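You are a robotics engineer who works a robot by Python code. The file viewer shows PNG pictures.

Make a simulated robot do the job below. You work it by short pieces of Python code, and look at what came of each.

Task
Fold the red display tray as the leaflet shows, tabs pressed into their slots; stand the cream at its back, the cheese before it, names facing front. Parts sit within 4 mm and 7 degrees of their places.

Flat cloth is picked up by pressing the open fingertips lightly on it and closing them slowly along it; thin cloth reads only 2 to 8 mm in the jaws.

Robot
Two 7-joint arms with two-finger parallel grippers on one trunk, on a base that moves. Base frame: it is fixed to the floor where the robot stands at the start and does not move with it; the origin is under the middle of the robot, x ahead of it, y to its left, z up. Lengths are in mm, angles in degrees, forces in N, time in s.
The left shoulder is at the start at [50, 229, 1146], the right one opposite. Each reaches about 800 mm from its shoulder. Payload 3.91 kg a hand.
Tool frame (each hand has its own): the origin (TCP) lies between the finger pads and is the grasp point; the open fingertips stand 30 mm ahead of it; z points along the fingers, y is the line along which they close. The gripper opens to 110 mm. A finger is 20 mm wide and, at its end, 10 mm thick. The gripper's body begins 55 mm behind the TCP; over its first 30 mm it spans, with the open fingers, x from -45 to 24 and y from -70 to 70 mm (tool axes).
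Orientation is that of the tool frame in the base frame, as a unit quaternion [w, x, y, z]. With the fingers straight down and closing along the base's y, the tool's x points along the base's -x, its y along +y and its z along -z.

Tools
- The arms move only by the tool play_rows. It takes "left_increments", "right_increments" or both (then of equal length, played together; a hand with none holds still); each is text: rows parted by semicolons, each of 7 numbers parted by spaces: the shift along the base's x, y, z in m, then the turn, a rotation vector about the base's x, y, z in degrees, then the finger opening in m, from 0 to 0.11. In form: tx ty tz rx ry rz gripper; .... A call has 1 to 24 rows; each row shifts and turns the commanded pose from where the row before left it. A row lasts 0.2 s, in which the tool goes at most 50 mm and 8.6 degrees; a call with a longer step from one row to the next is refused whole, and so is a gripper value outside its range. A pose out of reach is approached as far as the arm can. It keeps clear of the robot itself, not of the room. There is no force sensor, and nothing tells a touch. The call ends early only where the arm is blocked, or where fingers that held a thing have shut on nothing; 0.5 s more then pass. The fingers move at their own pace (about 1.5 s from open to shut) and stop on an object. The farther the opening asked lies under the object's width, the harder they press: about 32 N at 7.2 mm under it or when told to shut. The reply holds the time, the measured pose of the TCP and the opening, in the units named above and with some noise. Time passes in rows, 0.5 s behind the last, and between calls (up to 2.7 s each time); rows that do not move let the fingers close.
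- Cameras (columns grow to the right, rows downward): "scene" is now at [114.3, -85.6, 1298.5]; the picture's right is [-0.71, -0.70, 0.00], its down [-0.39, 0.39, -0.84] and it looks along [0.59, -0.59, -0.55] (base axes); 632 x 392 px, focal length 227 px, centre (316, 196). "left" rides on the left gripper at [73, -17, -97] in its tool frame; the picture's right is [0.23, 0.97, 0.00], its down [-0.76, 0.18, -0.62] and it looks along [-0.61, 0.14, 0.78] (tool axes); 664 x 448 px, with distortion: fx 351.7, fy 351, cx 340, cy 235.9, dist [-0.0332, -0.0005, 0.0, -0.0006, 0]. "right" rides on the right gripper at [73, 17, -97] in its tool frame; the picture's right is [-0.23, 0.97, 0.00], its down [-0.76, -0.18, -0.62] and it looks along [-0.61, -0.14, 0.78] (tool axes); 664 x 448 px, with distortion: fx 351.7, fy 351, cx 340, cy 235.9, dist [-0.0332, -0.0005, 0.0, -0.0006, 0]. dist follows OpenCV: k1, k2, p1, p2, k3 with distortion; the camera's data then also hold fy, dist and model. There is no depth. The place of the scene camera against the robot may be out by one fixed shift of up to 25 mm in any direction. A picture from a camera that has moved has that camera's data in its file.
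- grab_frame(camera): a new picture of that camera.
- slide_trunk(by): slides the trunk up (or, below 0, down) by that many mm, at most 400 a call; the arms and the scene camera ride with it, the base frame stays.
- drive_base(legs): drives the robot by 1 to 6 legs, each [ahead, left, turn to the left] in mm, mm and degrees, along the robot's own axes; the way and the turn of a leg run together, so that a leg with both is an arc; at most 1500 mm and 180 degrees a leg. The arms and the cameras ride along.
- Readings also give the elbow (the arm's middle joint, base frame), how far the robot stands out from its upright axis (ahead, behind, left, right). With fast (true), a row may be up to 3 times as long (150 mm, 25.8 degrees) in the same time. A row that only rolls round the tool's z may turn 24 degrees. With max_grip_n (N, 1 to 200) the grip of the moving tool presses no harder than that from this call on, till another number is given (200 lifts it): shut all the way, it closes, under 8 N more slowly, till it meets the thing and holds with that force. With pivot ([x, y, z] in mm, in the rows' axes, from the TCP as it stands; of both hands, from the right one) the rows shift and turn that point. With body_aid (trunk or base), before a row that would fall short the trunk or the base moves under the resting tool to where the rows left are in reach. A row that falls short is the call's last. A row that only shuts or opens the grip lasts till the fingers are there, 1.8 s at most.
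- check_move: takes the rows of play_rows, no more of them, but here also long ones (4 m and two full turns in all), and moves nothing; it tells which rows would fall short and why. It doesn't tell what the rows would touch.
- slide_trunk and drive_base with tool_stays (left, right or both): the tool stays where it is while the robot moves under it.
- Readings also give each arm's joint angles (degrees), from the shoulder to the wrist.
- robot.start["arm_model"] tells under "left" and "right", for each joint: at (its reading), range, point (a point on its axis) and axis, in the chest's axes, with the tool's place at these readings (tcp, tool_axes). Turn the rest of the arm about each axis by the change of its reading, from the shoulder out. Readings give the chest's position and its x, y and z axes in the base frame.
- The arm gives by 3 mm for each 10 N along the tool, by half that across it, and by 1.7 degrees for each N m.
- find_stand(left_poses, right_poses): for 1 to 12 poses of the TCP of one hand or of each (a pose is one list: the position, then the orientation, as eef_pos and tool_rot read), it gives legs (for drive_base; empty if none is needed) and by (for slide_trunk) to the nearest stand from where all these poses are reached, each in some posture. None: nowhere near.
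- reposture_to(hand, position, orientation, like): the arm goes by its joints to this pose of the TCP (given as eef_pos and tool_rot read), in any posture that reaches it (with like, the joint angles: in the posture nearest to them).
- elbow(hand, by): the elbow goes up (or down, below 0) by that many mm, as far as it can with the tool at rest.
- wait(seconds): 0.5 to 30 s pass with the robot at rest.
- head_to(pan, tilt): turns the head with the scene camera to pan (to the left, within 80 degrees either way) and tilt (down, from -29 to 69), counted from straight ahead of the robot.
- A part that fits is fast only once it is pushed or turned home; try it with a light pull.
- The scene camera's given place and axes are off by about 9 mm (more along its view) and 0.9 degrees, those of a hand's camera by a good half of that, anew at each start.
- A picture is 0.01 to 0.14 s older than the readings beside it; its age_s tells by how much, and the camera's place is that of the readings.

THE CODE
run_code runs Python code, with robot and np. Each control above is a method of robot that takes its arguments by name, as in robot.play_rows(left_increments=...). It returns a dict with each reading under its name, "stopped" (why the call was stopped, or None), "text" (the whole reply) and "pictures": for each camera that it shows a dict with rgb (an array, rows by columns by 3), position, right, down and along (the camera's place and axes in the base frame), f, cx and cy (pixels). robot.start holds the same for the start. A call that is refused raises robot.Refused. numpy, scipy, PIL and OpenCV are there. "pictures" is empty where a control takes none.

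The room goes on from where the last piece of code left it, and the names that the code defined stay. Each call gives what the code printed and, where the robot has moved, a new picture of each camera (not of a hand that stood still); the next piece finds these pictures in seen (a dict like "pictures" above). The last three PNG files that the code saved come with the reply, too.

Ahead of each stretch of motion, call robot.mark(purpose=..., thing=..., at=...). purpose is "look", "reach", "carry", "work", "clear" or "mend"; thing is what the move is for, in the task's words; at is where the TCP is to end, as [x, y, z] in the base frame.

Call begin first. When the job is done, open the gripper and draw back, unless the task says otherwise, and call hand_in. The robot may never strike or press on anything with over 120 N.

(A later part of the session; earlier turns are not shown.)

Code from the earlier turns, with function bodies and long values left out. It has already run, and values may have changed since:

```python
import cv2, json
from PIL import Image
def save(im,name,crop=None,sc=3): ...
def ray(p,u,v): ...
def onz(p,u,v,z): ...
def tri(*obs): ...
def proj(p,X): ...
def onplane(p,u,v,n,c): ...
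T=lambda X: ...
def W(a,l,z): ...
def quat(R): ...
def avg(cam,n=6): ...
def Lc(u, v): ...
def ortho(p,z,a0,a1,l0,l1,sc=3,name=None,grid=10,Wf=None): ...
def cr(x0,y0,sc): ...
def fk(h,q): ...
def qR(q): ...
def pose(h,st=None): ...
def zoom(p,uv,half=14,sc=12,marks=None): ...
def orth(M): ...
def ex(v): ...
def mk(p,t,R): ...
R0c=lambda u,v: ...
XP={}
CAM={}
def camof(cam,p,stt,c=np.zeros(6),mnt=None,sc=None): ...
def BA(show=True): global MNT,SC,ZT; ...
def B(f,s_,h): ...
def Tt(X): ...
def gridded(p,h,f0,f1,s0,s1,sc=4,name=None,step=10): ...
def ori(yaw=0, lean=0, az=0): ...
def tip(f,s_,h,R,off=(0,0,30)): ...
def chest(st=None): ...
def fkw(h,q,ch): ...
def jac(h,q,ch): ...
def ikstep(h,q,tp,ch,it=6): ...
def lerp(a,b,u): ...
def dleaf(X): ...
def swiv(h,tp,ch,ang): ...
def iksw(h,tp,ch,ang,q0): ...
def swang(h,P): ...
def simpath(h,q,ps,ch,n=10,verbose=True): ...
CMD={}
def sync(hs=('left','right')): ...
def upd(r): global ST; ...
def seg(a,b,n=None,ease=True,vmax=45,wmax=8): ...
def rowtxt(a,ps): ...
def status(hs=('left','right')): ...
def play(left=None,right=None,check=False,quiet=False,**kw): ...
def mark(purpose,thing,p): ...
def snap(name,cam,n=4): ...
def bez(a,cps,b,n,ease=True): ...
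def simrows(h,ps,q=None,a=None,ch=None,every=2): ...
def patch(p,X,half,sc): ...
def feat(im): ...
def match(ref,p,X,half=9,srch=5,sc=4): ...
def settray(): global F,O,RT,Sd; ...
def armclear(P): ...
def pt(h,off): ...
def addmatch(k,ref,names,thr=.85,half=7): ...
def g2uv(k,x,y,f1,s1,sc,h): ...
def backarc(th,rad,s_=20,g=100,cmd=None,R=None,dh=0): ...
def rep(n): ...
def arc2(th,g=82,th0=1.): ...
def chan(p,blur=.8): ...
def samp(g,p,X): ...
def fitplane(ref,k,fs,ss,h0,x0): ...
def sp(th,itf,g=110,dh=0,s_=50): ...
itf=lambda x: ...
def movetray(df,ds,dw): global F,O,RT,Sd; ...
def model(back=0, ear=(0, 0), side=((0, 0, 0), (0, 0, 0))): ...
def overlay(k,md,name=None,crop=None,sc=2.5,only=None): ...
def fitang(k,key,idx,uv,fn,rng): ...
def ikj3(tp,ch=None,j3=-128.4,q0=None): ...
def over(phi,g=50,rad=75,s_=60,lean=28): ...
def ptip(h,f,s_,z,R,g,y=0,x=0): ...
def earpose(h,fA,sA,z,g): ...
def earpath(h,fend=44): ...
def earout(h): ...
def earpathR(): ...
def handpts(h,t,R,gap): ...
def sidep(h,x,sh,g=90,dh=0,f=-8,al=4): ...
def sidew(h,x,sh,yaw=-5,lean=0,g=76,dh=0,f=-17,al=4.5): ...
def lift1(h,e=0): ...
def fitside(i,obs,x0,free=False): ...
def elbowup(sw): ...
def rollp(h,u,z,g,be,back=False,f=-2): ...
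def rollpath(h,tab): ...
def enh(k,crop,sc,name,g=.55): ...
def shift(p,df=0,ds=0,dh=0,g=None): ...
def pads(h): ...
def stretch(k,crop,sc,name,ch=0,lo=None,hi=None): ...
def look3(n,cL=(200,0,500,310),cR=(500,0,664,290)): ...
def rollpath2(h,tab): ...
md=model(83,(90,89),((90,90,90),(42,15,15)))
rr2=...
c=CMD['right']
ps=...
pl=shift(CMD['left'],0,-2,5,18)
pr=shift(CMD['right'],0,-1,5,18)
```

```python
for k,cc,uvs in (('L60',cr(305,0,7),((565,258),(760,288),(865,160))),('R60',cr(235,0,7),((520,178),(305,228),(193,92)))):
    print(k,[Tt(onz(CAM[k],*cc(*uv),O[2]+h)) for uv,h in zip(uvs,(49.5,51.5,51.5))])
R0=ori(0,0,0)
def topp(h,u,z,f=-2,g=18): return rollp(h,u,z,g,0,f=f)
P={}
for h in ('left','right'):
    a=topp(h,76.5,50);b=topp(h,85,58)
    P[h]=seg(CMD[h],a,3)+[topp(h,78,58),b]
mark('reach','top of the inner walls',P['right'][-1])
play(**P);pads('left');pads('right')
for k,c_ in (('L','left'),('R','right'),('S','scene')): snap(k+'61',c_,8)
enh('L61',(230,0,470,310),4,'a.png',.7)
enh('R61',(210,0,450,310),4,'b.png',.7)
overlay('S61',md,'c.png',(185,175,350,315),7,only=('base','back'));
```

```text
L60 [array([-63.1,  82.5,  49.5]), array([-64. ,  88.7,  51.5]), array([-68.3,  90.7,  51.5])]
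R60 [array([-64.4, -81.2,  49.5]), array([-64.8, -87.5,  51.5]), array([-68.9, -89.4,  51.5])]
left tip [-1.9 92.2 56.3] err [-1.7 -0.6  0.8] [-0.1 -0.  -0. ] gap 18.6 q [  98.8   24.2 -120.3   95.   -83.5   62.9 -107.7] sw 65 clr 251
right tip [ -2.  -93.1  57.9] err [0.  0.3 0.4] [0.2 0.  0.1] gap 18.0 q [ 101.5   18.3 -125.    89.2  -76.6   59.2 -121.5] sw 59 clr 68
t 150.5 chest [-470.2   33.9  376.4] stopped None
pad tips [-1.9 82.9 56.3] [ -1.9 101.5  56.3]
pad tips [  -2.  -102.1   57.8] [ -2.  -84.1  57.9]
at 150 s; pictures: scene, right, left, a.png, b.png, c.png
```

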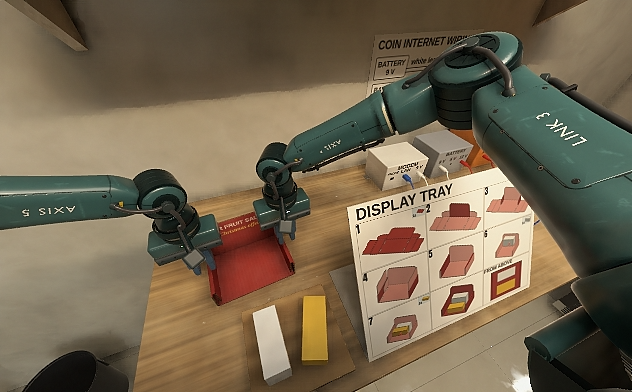

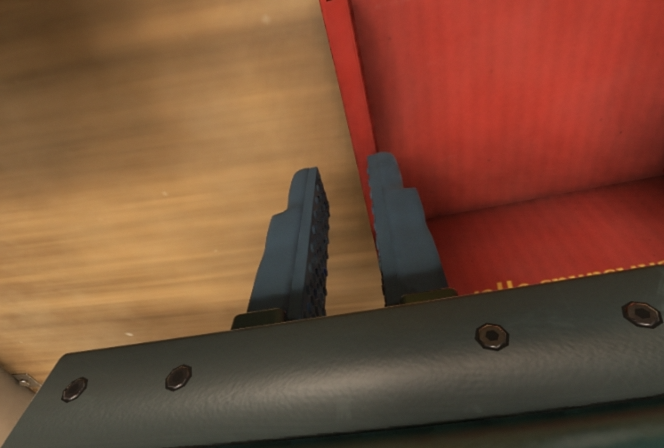

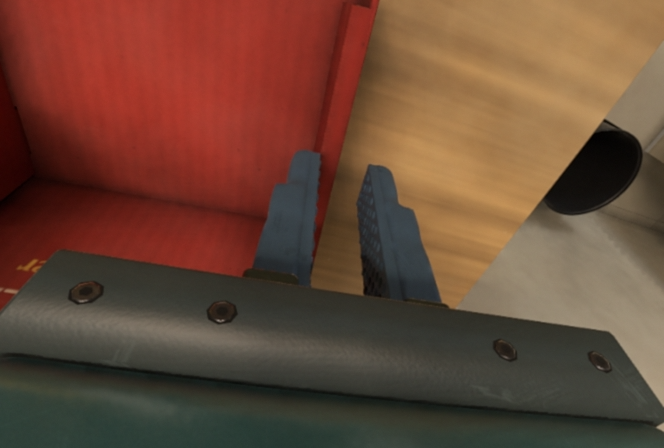

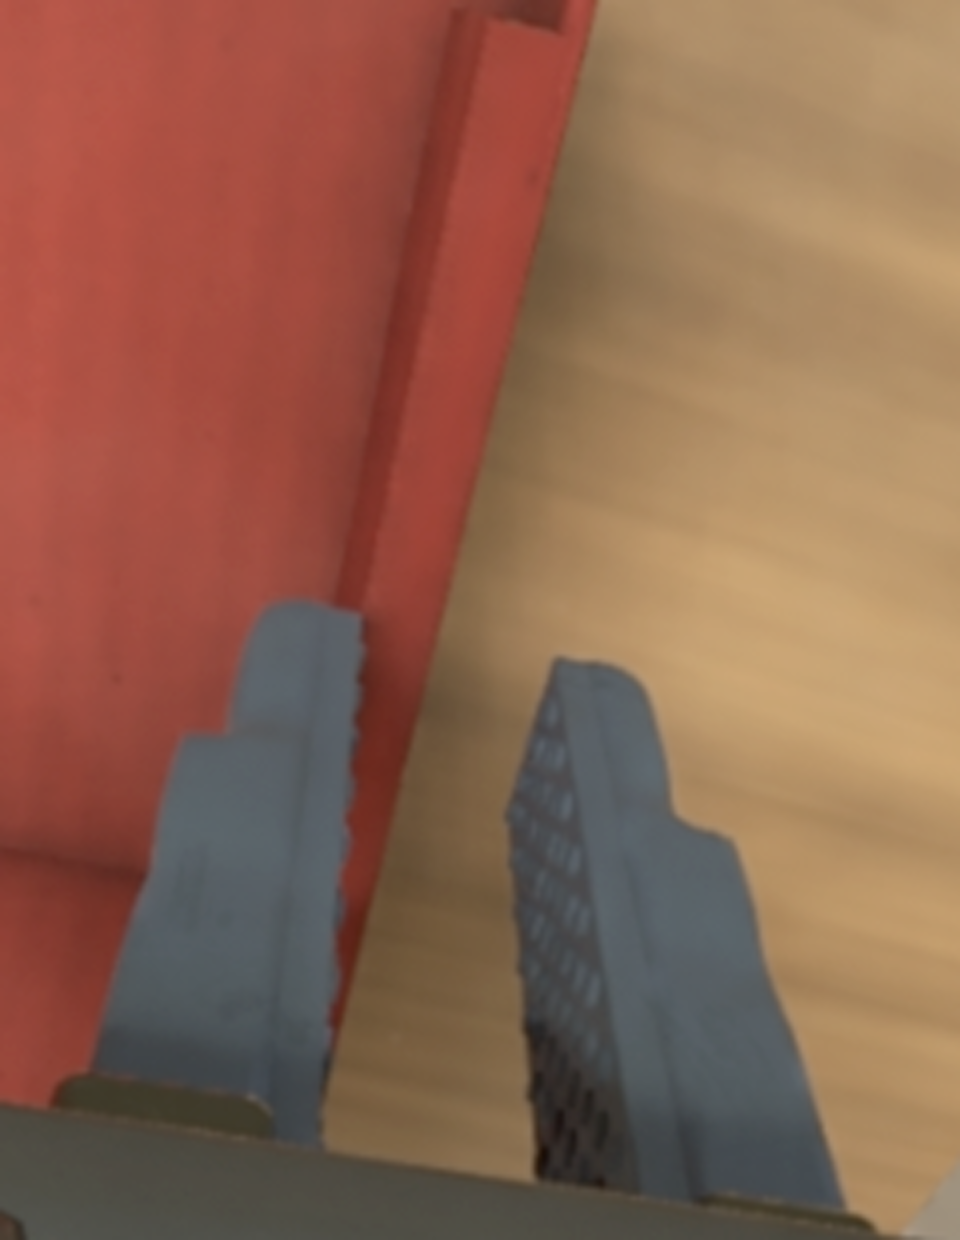

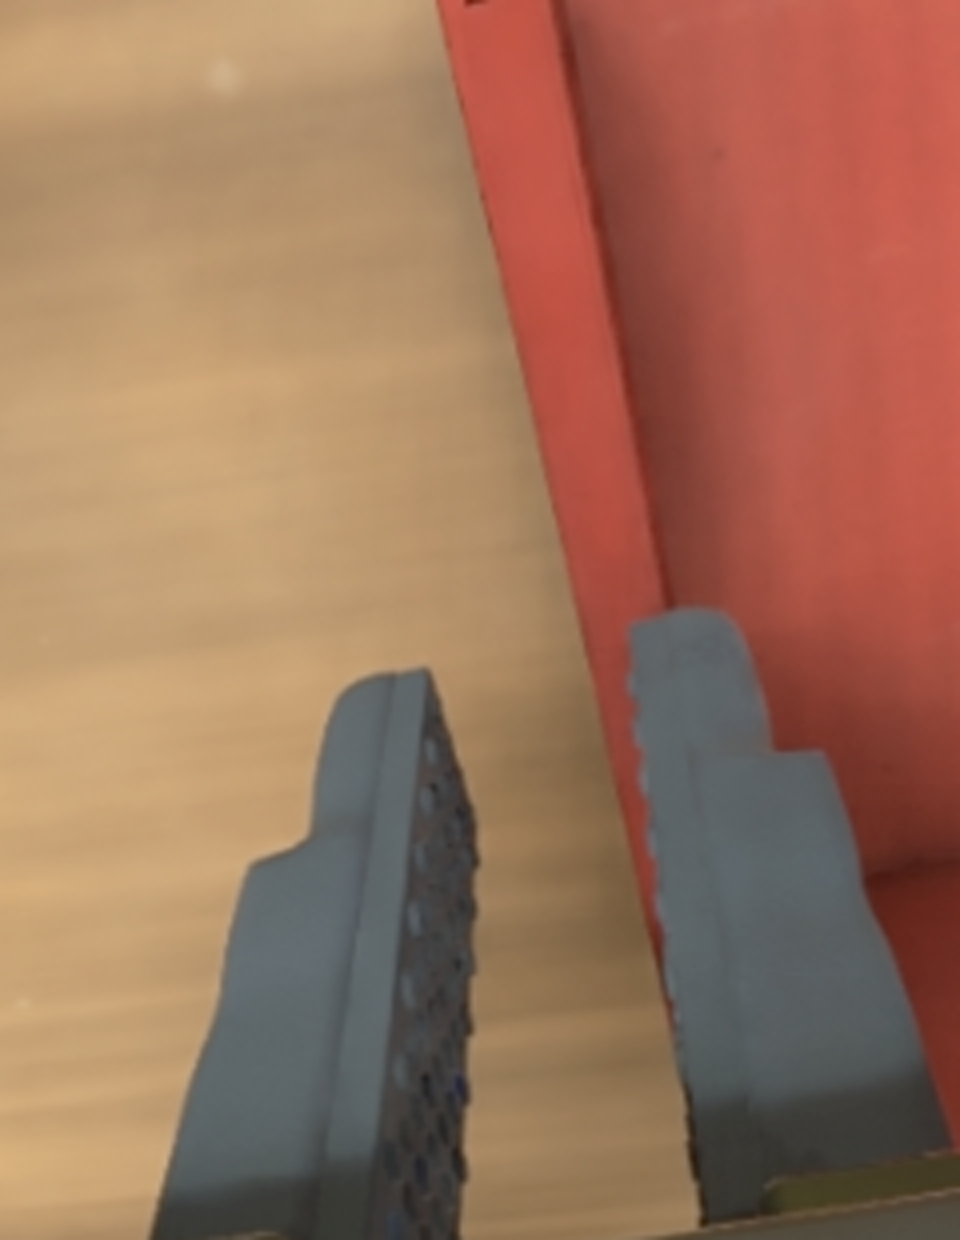

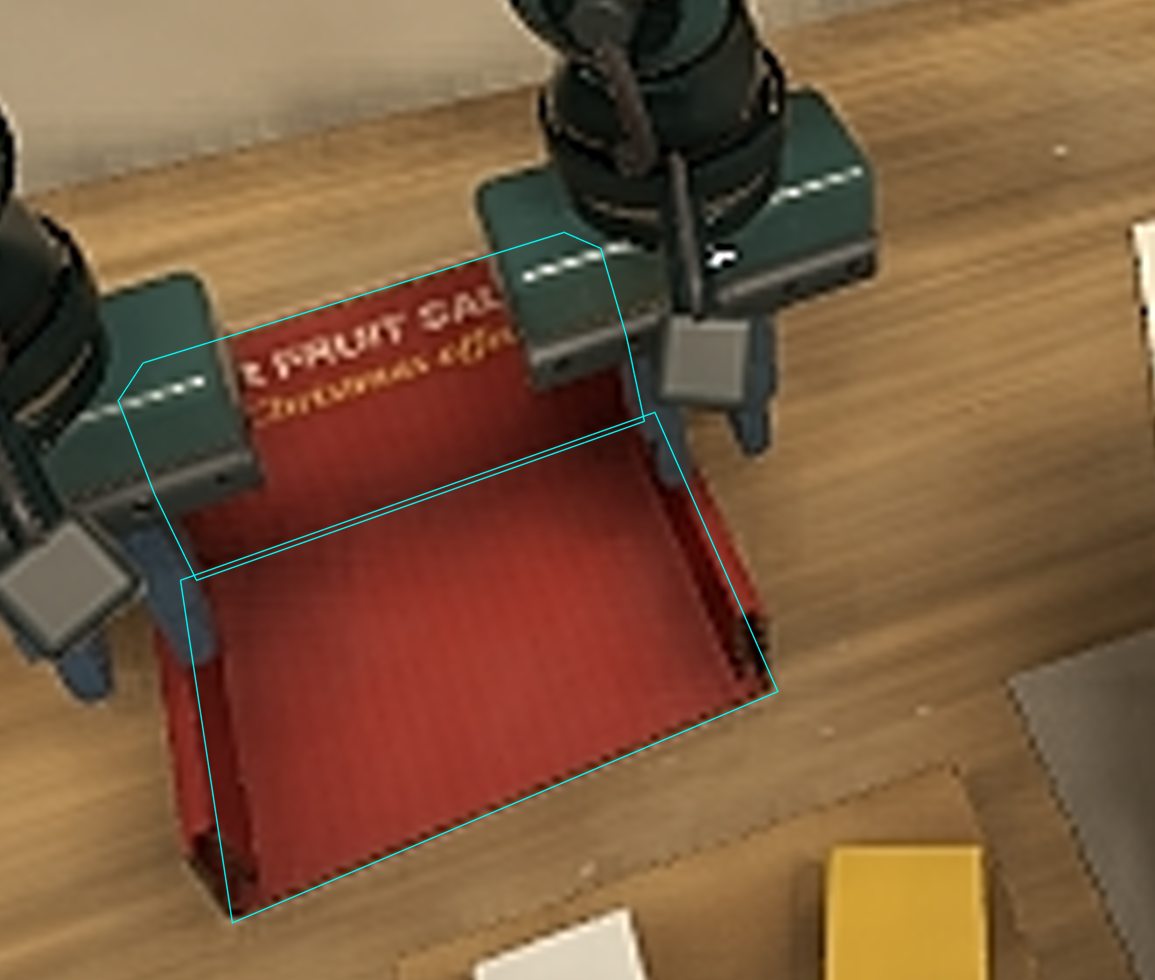

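```python
cL,cR=CMD['left'],CMD['right']
P=dict(left=[shift(cL,0,2,-3),shift(cL,0,2.2,-7),shift(cL,0,2.2,-10.5),shift(cL,0,2.2,-13.5)],right=[shift(cR,0,0,-d) for d in(3,7,10.5,13.5)])
mark('work','tabs of the inner walls',P['right'][-1])
play(**P);pads('left');pads('right')
for k,c_ in (('L','left'),('R','right'),('S','scene')): snap(k+'62',c_,8)
enh('L62',(230,0,470,310),4,'a.png',.7)
enh('R62',(210,0,450,310),4,'b.png',.7)
overlay('S62',md,'c.png',(185,175,350,315),7,only=('base','back'));
```

```text
left tip [-2.  94.1 51.3] err [-1.8 -0.9  9.3] [-0.6  0.  -0. ] gap 18.7 q [  97.8   24.5 -120.4   94.4  -84.1   62.  -108.2] sw 65 clr 254
right tip [ -0.8 -93.2  50.5] err [1.2 0.2 6.5] [ 0.3 -0.5 -0. ] gap 17.9 q [ 100.5   17.9 -125.2   88.3  -77.5   58.5 -121.4] sw 59 clr 63
t 151.7 chest [-473.    34.7  375.5] stopped None
pad tips [-2.  84.8 51.4] [ -2.  103.5  51.2]
pad tips [  -0.8 -102.2   50.4] [ -0.8 -84.3  50.5]
at 152 s; pictures: scene, right, left, a.png, b.png, c.png
```

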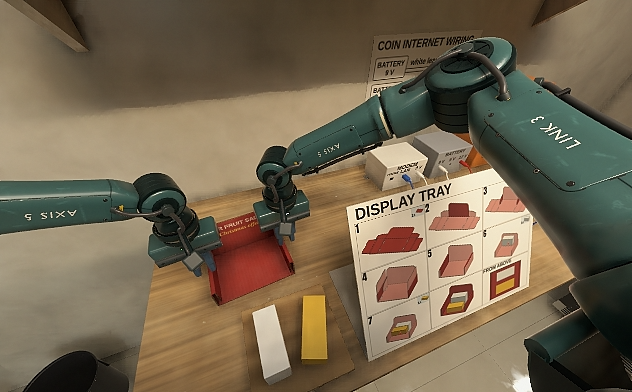

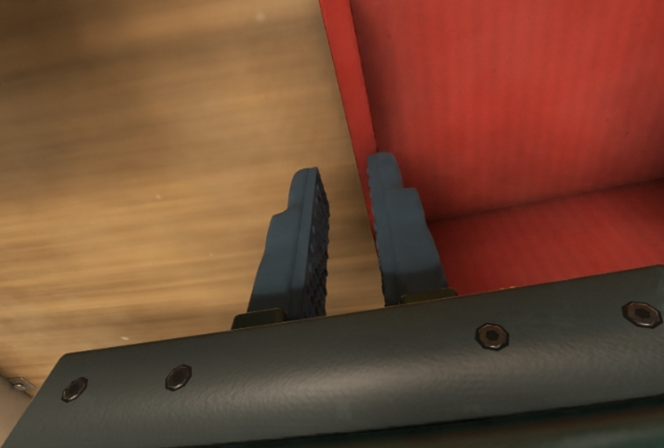

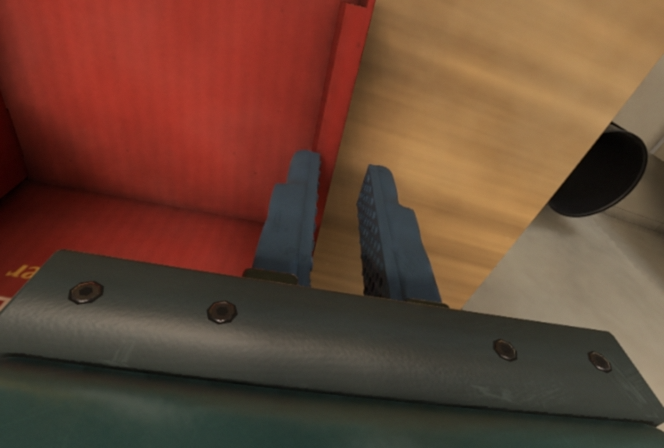

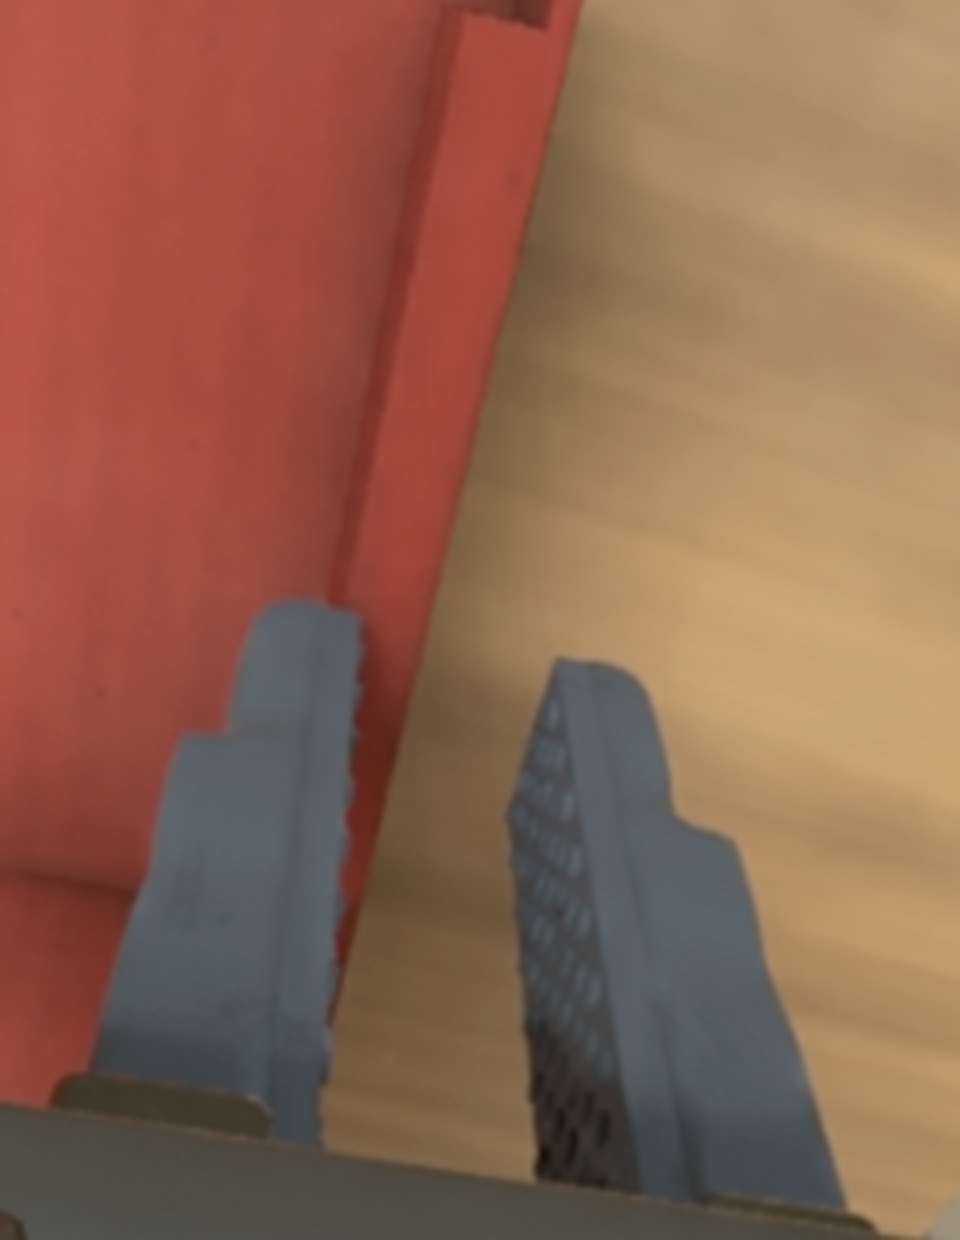

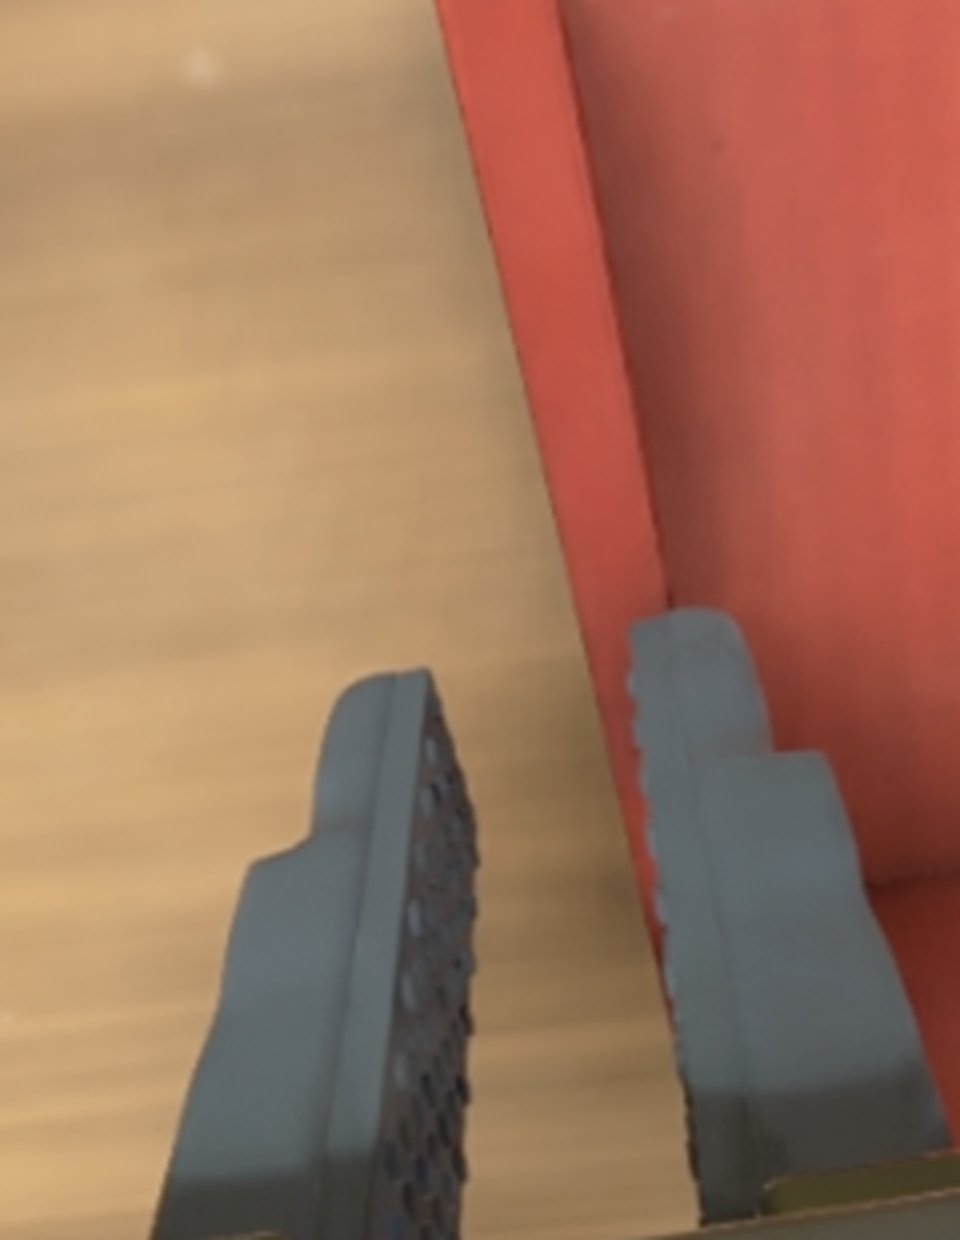

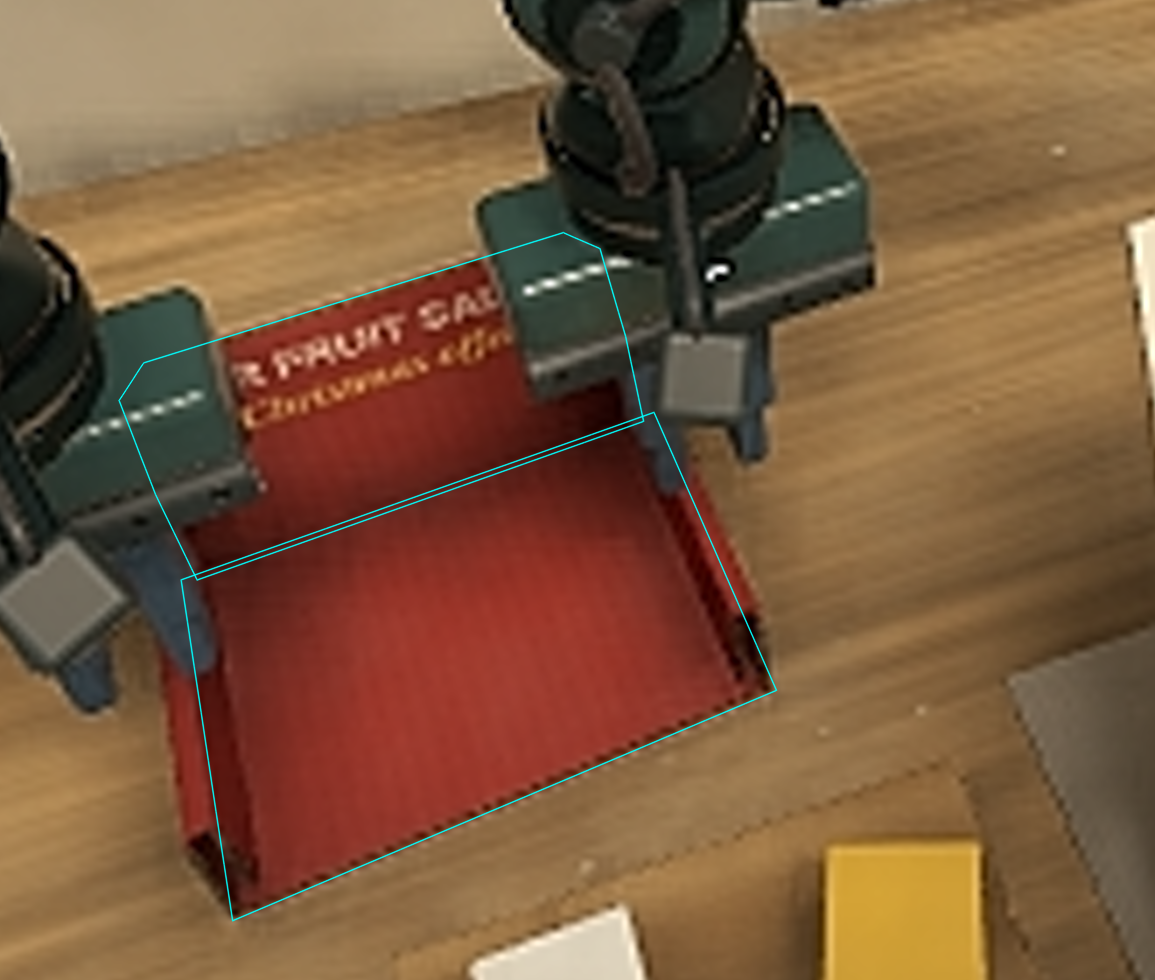

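```python
snap('L62','left',16)
def enh2(k,crop,sc,g=.45,gain=1.6):
    a=CAM[k]['rgb'][crop[1]:crop[3],crop[0]:crop[2]].astype(float)/255*gain
    return cv2.resize((255*np.clip(a,0,1)**g).astype(np.uint8),None,fx=sc,fy=sc,interpolation=cv2.INTER_CUBIC)
Image.fromarray(np.hstack([enh2('L61',(0,60,70,220),7),enh2('L62',(0,60,70,220),7)])).save('a.png')
print([k for k in CAM][:40])
for k in ('R2','R3','R5'):
    print(k, k in CAM, k in globals())
im=[ (CAM[k] if k in CAM else globals()[k])['rgb'] for k in ('R2','R3','R5','S2')]
im[3]=cv2.resize(im[3],(664,448))
Image.fromarray(np.vstack([np.hstack(im[:2]),np.hstack(im[2:])])).save('b.png')
```

```text
['L2', 'R2', 'S2', 'L0', 'R0', 'S0', 'S1', 'L3', 'R3', 'S3', 'R4', 'L4', 'S4', 'R5', 'S5', 'L6', 'R6', 'S6', 'L7', 'R7', 'S7', 'L8', 'R8', 'L9', 'L10', 'L11', 'R11', 'L12', 'L13', 'R13', 'L14', 'L150', 'R15', 'L16', 'L17', 'R17', 'S17', 'L18', 'L19', 'L20']
R2 True True
R3 True False
R5 True False
at 152 s; pictures: a.png, b.png
```

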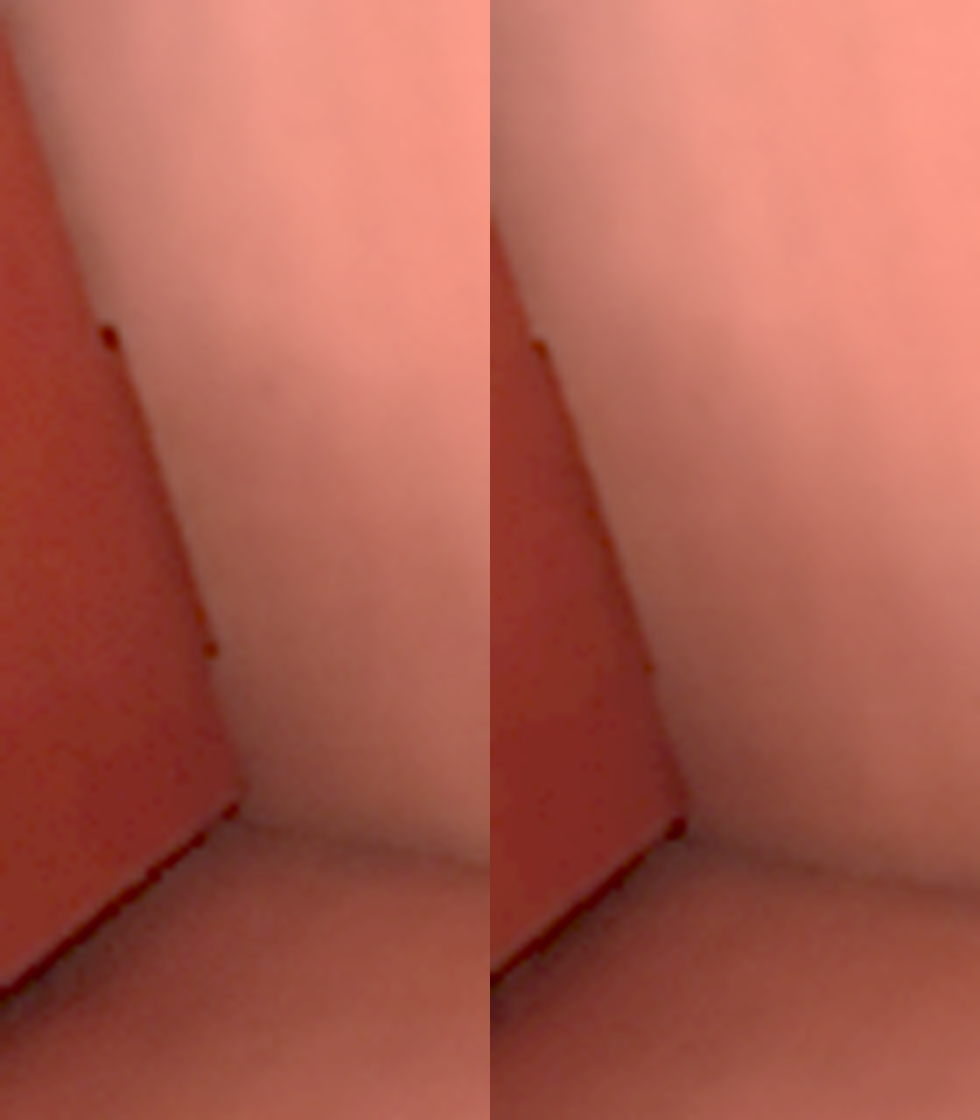

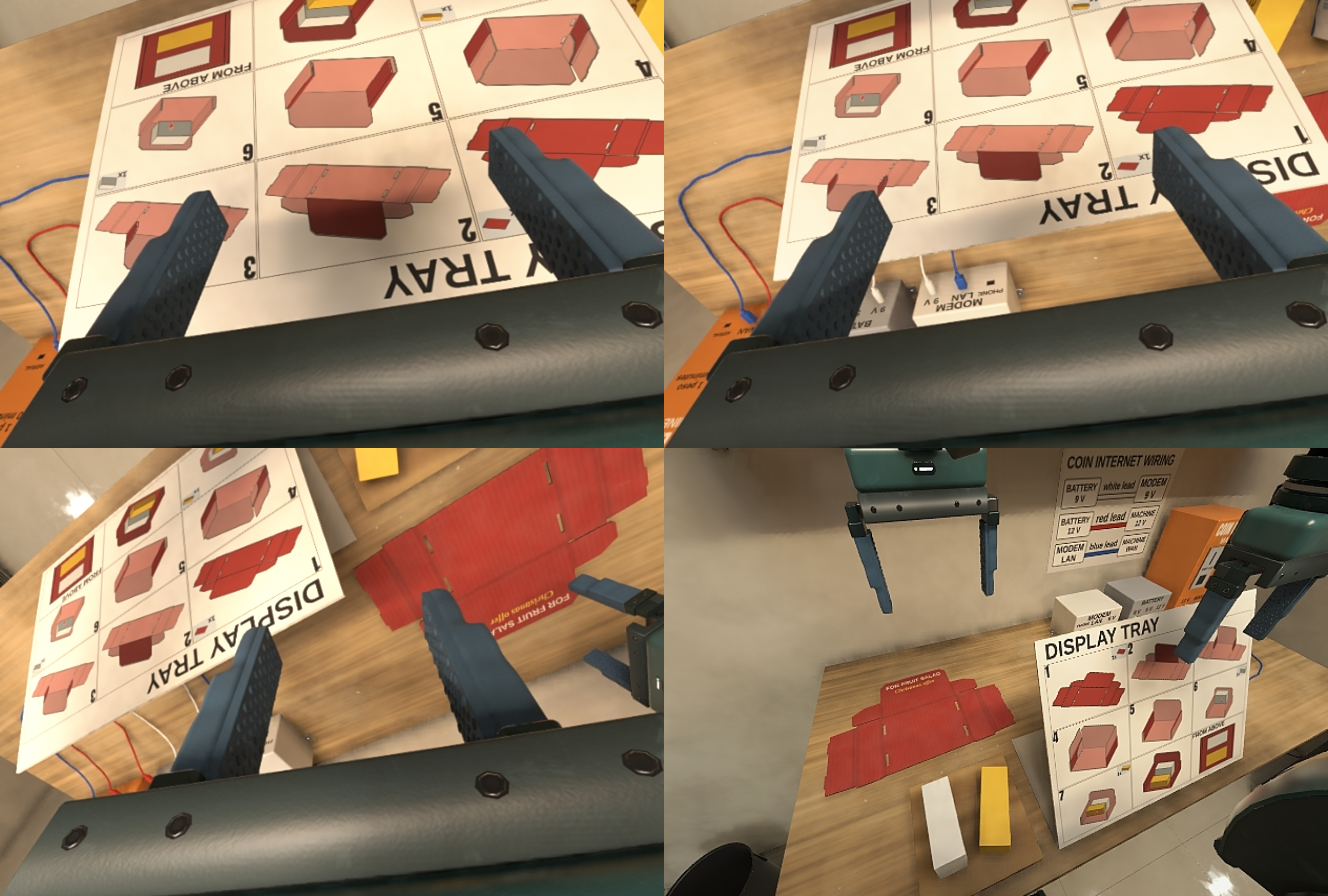

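```python
def und(p,uv):
    out=[]
    for u,v in uv:
        o,d=ray(p,u,v);out.append([d@p['right']/(d@p['along']),d@p['down']/(d@p['along'])])
    return np.array(out)
def rectify(p,uv,XY,x0,x1,y0,y1,sc):
    H=cv2.getPerspectiveTransform(np.float32(XY),np.float32(und(p,uv)*1000))
    xs,ys=np.meshgrid(x0+(np.arange(int((x1-x0)*sc))+.5)/sc,y0+(np.arange(int((y1-y0)*sc))+.5)/sc)
    w=np.stack([xs.ravel(),ys.ravel(),np.ones(xs.size)],1)@H.T;n=w[:,:2]/w[:,2:]/1000
    X=np.array(p['position'])+100*(n[:,:1]*np.array(p['right'])+n[:,1:]*np.array(p['down'])+np.array(p['along']))
    m=proj(p,X).reshape(*xs.shape,2).astype(np.float32)
    return cv2.remap(p['rgb'],m[...,0],m[...,1],cv2.INTER_CUBIC),m
fl=lambda u,v:(663-(390+(u+.5)/6-.5),447-(240+(v+.5)/6-.5))
uv=[fl(267,868),fl(838,712),fl(783,1028),fl(260,1187)]
XY=[(-90,-68),(90,-68),(90,68),(-90,68)]
imr,mp=rectify(CAM['R2'],uv,XY,-110,110,-100,85,5)
Image.fromarray(imr).save('a.png')
big,_=rectify(CAM['R2'],uv,XY,-420,130,-330,100,2.4);Image.fromarray(big).save('b.png')
```

```text
at 152 s; pictures: a.png, b.png
```

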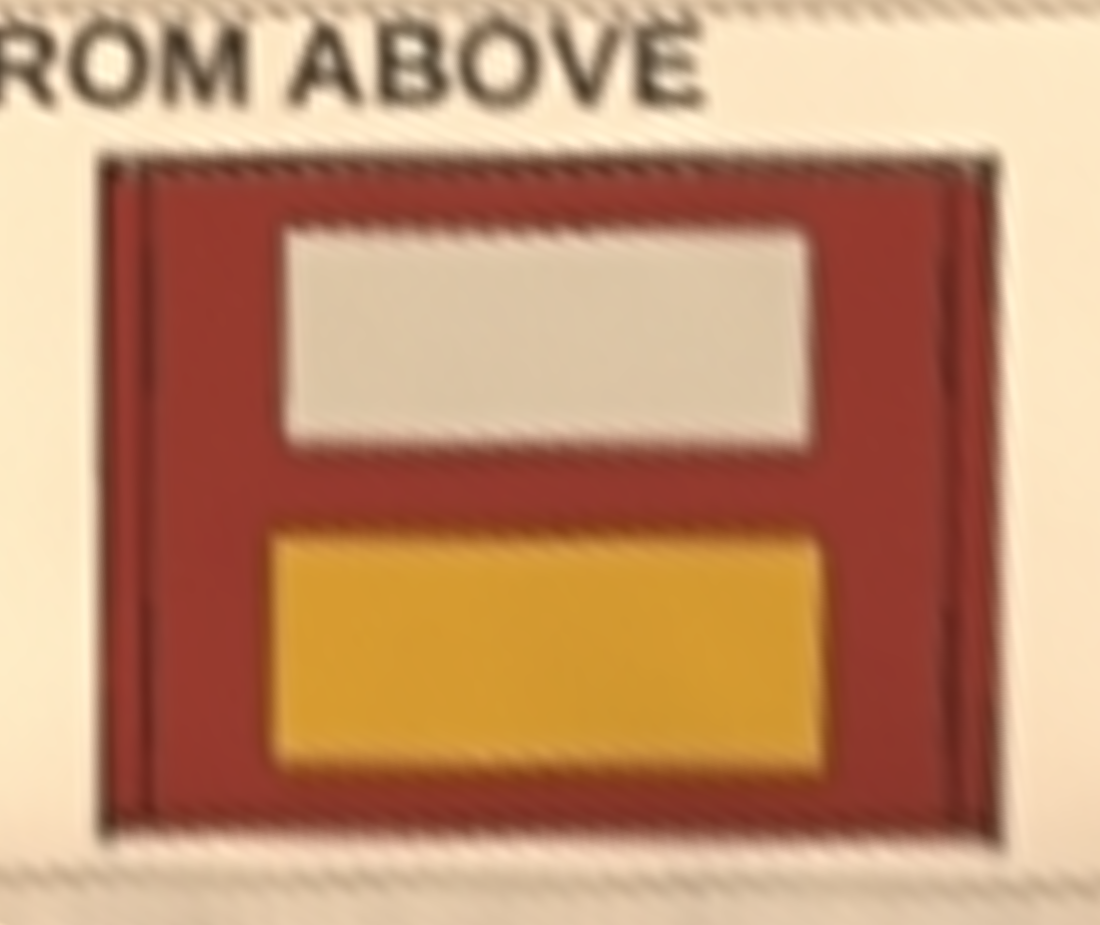

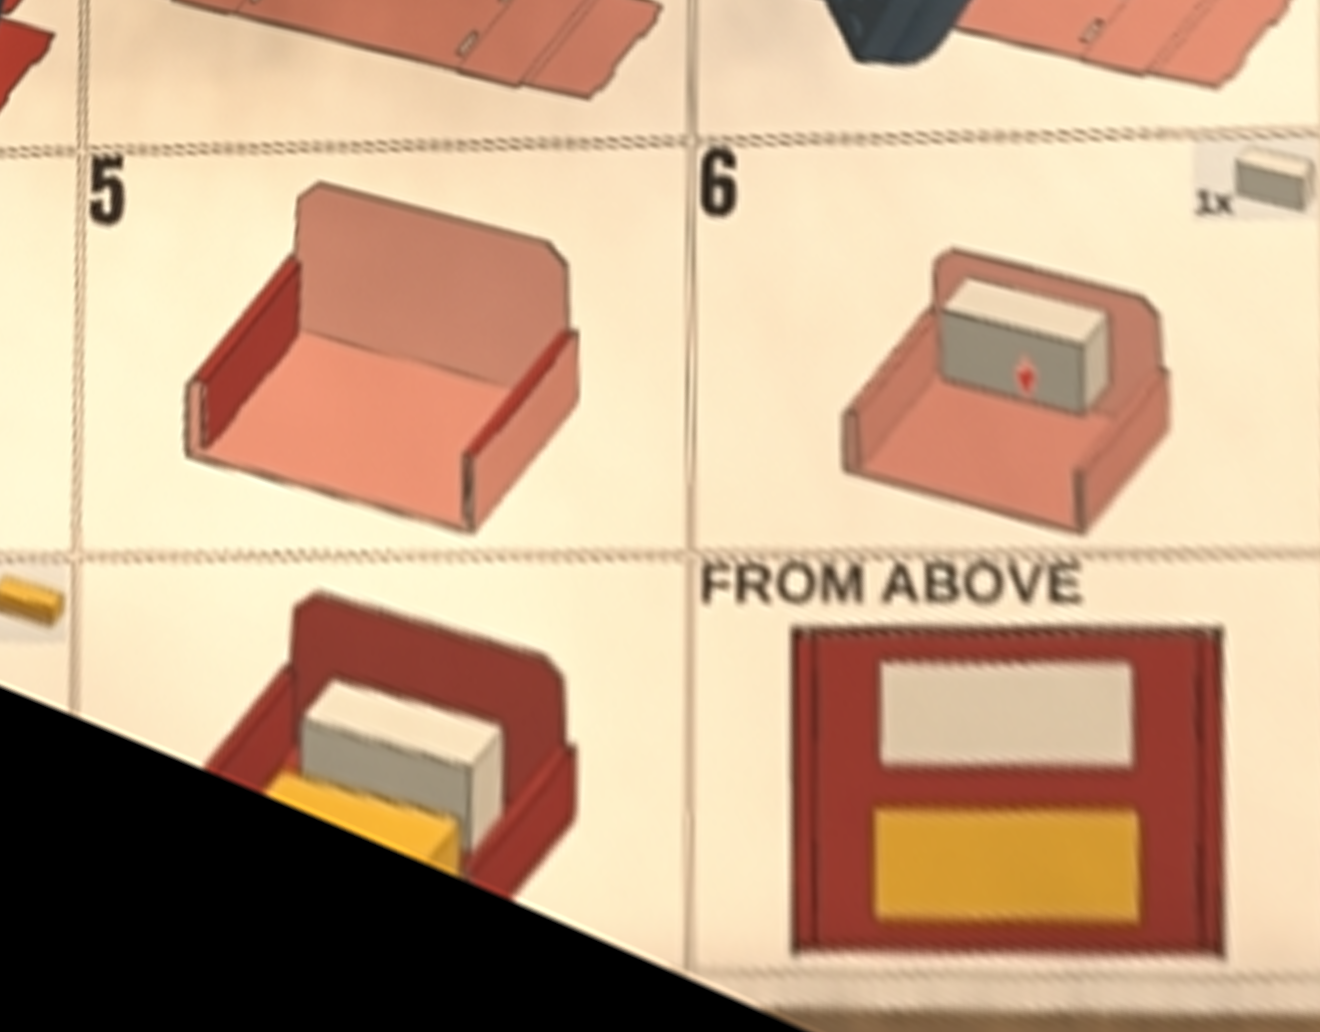

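```python
from scipy.ndimage import map_coordinates,gaussian_filter1d
def darkline(p,a,b,w=5,n=60):
    g=p['rgb'].astype(float).mean(2);a=np.array(a,float);b=np.array(b,float);d=(b-a)/np.linalg.norm(b-a);nn=np.array([-d[1],d[0]]);ts=np.arange(-w,w+.01,.25);pts=[]
    for u in np.linspace(.03,.97,n):
        c=a+(b-a)*u;pr=np.mean([map_coordinates(g,((c+k*d)[1]+ts*nn[1],(c+k*d)[0]+ts*nn[0]),order=1) for k in(-1,0,1)],0)
        bg=np.linspace(pr[:3].mean(),pr[-3:].mean(),len(ts));e=np.clip(bg-pr,0,None)**2
        pts.append(c+nn*(e@ts)/e.sum())
    N=und(p,pts);wt=np.ones(len(N))
    for _ in range(8):
        m=np.average(N,0,wt);v=np.linalg.svd((N-m)*np.sqrt(wt)[:,None])[2][1];r=(N-m)@v*351;wt=1/(1+(r/.4)**2)
    return np.r_[v,-v@m],np.median(np.abs(r))
GL={'R2':dict(v={3:((124,36),(77,305)),2:((253,5),(259,275)),1:((412,5),(480,232))},h={0:((165,292),(480,240)),1:((96,196),(447,119)),2:((112,108),(420,27)),3:((126,36),(250,1))}),
    'R3':dict(v={3:((166,24),(124,241)),2:((281,2),(273,214)),1:((414,5),(447,178))},h={0:((124,241),(447,182)),1:((141,152),(431,85)),2:((155,81),(414,13)),3:((168,23),(250,1))})}
REC={}
for k,gl in GL.items():
    p=CAM[k];V={i:darkline(p,*ab) for i,ab in gl['v'].items()};Hh={i:darkline(p,*ab,w=3.5 if i==3 else 5) for i,ab in gl['h'].items()}
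    print(k,{i:round(x[1],2) for i,x in V.items()},{i:round(x[1],2) for i,x in Hh.items()})
    src=[];dst=[]
    for i in V:
        for j in Hh:
            if j==3 and i==1: continue
            x=np.cross(V[i][0],Hh[j][0]);src.append((i*260,j*172));dst.append(x[:2]/x[2])
    H,_=cv2.findHomography(np.float64(src),np.float64(dst));w=np.c_[src,np.ones(len(src))]@H.T;print(np.round(np.linalg.norm(w[:,:2]/w[:,2:]-dst,axis=1)*351,1))
    sc=4;xs,ys=np.meshgrid(510+(np.arange(280*sc)+.5)/sc,334+(np.arange(192*sc)+.5)/sc)
    w=np.stack([xs.ravel(),ys.ravel(),np.ones(xs.size)],1)@H.T;n=w[:,:2]/w[:,2:]
    X=np.array(p['position'])+100*(n[:,:1]*np.array(p['right'])+n[:,1:]*np.array(p['down'])+np.array(p['along']))
    m=proj(p,X).reshape(*xs.shape,2).astype(np.float32);REC[k]=cv2.remap(p['rgb'],m[...,0],m[...,1],cv2.INTER_CUBIC)
    def edges(pr,thr=2.0):
        d=gaussian_filter1d(pr,2,order=1);a=np.abs(d);ii=[i for i in range(1,len(a)-1) if a[i]>thr and a[i]>=a[i-1] and a[i]>a[i+1]]
        return [(round((i+.5+.5*(a[i-1]-a[i+1])/(a[i-1]-2*a[i]+a[i+1]))/sc,1),int(d[i])) for i in ii]
    g=REC[k][...,1].astype(float)
    print(' vert',edges(g[:,420:700].mean(1)));print(' cream',edges(g[250:350].mean(0)));print(' cheese',edges(g[490:600].mean(0)))
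Image.fromarray(np.vstack(list(REC.values()))).save('a.png')
```

```text
R2 {3: np.float64(0.05), 2: np.float64(0.07), 1: np.float64(0.05)} {0: np.float64(0.09), 1: np.float64(0.04), 2: np.float64(0.06), 3: np.float64(0.61)}
[0.8 1.  0.5 5.2 0.7 0.8 0.7 5.4 0.5 0.6 1.6]
 vert [(np.float64(7.0), -3), (np.float64(13.7), -3), (np.float64(17.0), 2), (np.float64(26.1), -2), (np.float64(29.9), 6), (np.float64(39.2), -10), (np.float64(54.8), 8), (np.float64(96.3), -7), (np.float64(115.4), 5), (np.float64(159.7), -4), (np.float64(174.1), 7), (np.float64(180.5), -2)]
 cream [(np.float64(9.0), -4), (np.float64(12.8), 4), (np.float64(52.8), -14), (np.float64(64.1), 2), (np.float64(90.4), 9), (np.float64(192.1), -9), (np.float64(217.8), -2), (np.float64(229.1), 12), (np.float64(269.0), -2), (np.float64(272.4), 2)]
 cheese [(np.float64(8.2), -3), (np.float64(10.7), -2), (np.float64(13.4), 5), (np.float64(53.1), -13), (np.float64(61.2), -2), (np.float64(63.8), 2), (np.float64(87.8), 7), (np.float64(194.6), -6), (np.float64(229.2), 11), (np.float64(269.1), -3), (np.float64(272.5), 3)]
R3 {3: np.float64(1.51), 2: np.float64(1.9), 1: np.float64(0.61)} {0: np.float64(0.16), 1: np.float64(0.08), 2: np.float64(0.23), 3: np.float64(0.07)}
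[1.1 1.7 0.7 0.8 1.5 1.5 1.8 2.2 1.8 1.5 2.5]
 vert [(np.float64(8.8), -2), (np.float64(32.4), 4), (np.float64(42.3), -8), (np.float64(58.8), 5), (np.float64(102.9), -4), (np.float64(123.2), 2), (np.float64(170.9), -2), (np.float64(186.8), 5)]
 cream [(np.float64(33.6), -4), (np.float64(38.4), 3), (np.float64(79.5), -10), (np.float64(119.2), 8), (np.float64(225.6), -7), (np.float64(264.4), 8)]
 cheese [(np.float64(37.1), -2), (np.float64(43.5), 3), (np.float64(84.6), -9), (np.float64(121.4), 4), (np.float64(234.2), -4), (np.float64(270.8), 7)]
at 152 s; pictures: a.png
```

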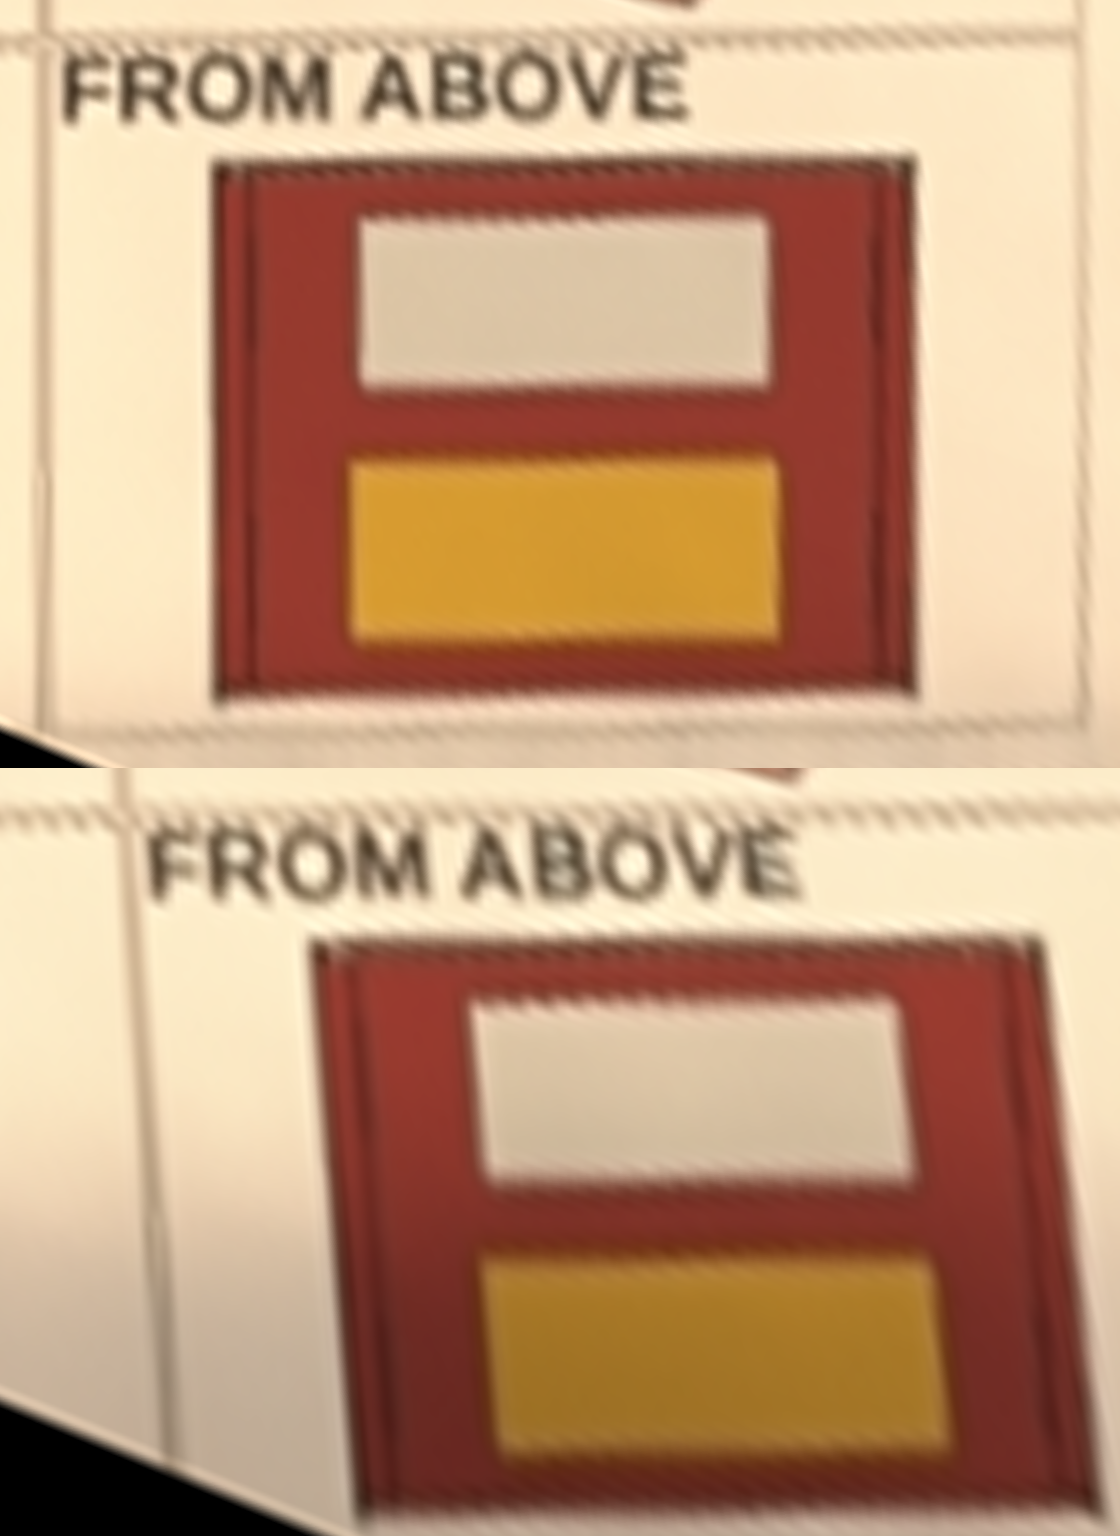

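```python
for k in XP:
    if k[0] in 'cy' and k[1:] in('BL','BR','FL','FR'): print(k,Tt(XP[k]))
def face(p,A,Bp,ht,sc=4):
    A=np.array(A);Bp=np.array(Bp);L=np.linalg.norm(Bp-A);d=(Bp-A)/L
    xs,ys=np.meshgrid(-8+(np.arange(126*sc)+.5)/sc,-5+(np.arange(70*sc)+.5)/sc)
    X=A+xs.reshape(-1,1)*d-ys.reshape(-1,1)*[0,0,1.];m=proj(p,X).reshape(*xs.shape,2).astype(np.float32)
    return cv2.remap(p['rgb'],m[...,0],m[...,1],cv2.INTER_CUBIC)
def score(p,A,Bp,ht):
    Q=np.array([A,Bp,Bp-[0,0,ht],A-[0,0,ht]]);d=Q-p['position']
    if ((d@p['along'])/np.linalg.norm(d,axis=1)).min()<.45: return 0
    uv=proj(p,Q);c=uv.mean(0);Hh,W=p['rgb'].shape[:2]
    if not(0<c[0]<W and 0<c[1]<(Hh if W==632 else 290)): return 0
    x,y=uv.T;return .5*(x@np.roll(y,-1)-y@np.roll(x,-1))
rows=[]
for nm,a,b,ht in (('cream left','cBL','cFL',57),('cream right','cFR','cBR',57),('cheese left','yBL','yFL',34),('cheese right','yFR','yBR',34)):
    sc_=sorted([(round(score(p,XP[a],XP[b],ht)),k) for k,p in CAM.items()],reverse=True)[:8];print(nm,sc_)
    rows.append(np.hstack([face(CAM[k],XP[a],XP[b],ht,3) for _,k in sc_[:4]]))
Image.fromarray(np.vstack(rows)).save('a.png')
```

```text
cBL [-141.7   22.2   67.4]
cBR [-143.5  -19.1   67.5]
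cFL [-244.6   28.9   67.4]
cFR [-247.2  -12.7   66. ]
yBL [-142.3  -78.8   44. ]
yBR [-160.9 -118.7   44.6]
yFL [-241.5  -33.    44. ]
yFR [-259.8  -73.6   43.6]
cream left [(3362, 'L21'), (601, 'S1'), (158, 'S0'), (0, 'R8'), (0, 'R7'), (0, 'R62'), (0, 'R61'), (0, 'R60')]
cream right [(2497, 'R4'), (28, 'S2'), (27, 'S50'), (27, 'S48'), (27, 'S47'), (27, 'S46'), (26, 'S7'), (26, 'S58')]
cheese left [(156, 'S1'), (23, 'S0'), (0, 'R8'), (0, 'R7'), (0, 'R62'), (0, 'R61'), (0, 'R60'), (0, 'R6')]
cheese right [(920, 'R4'), (206, 'R0'), (0, 'R8'), (0, 'R7'), (0, 'R62'), (0, 'R61'), (0, 'R60'), (0, 'R6')]
at 152 s; pictures: a.png
```

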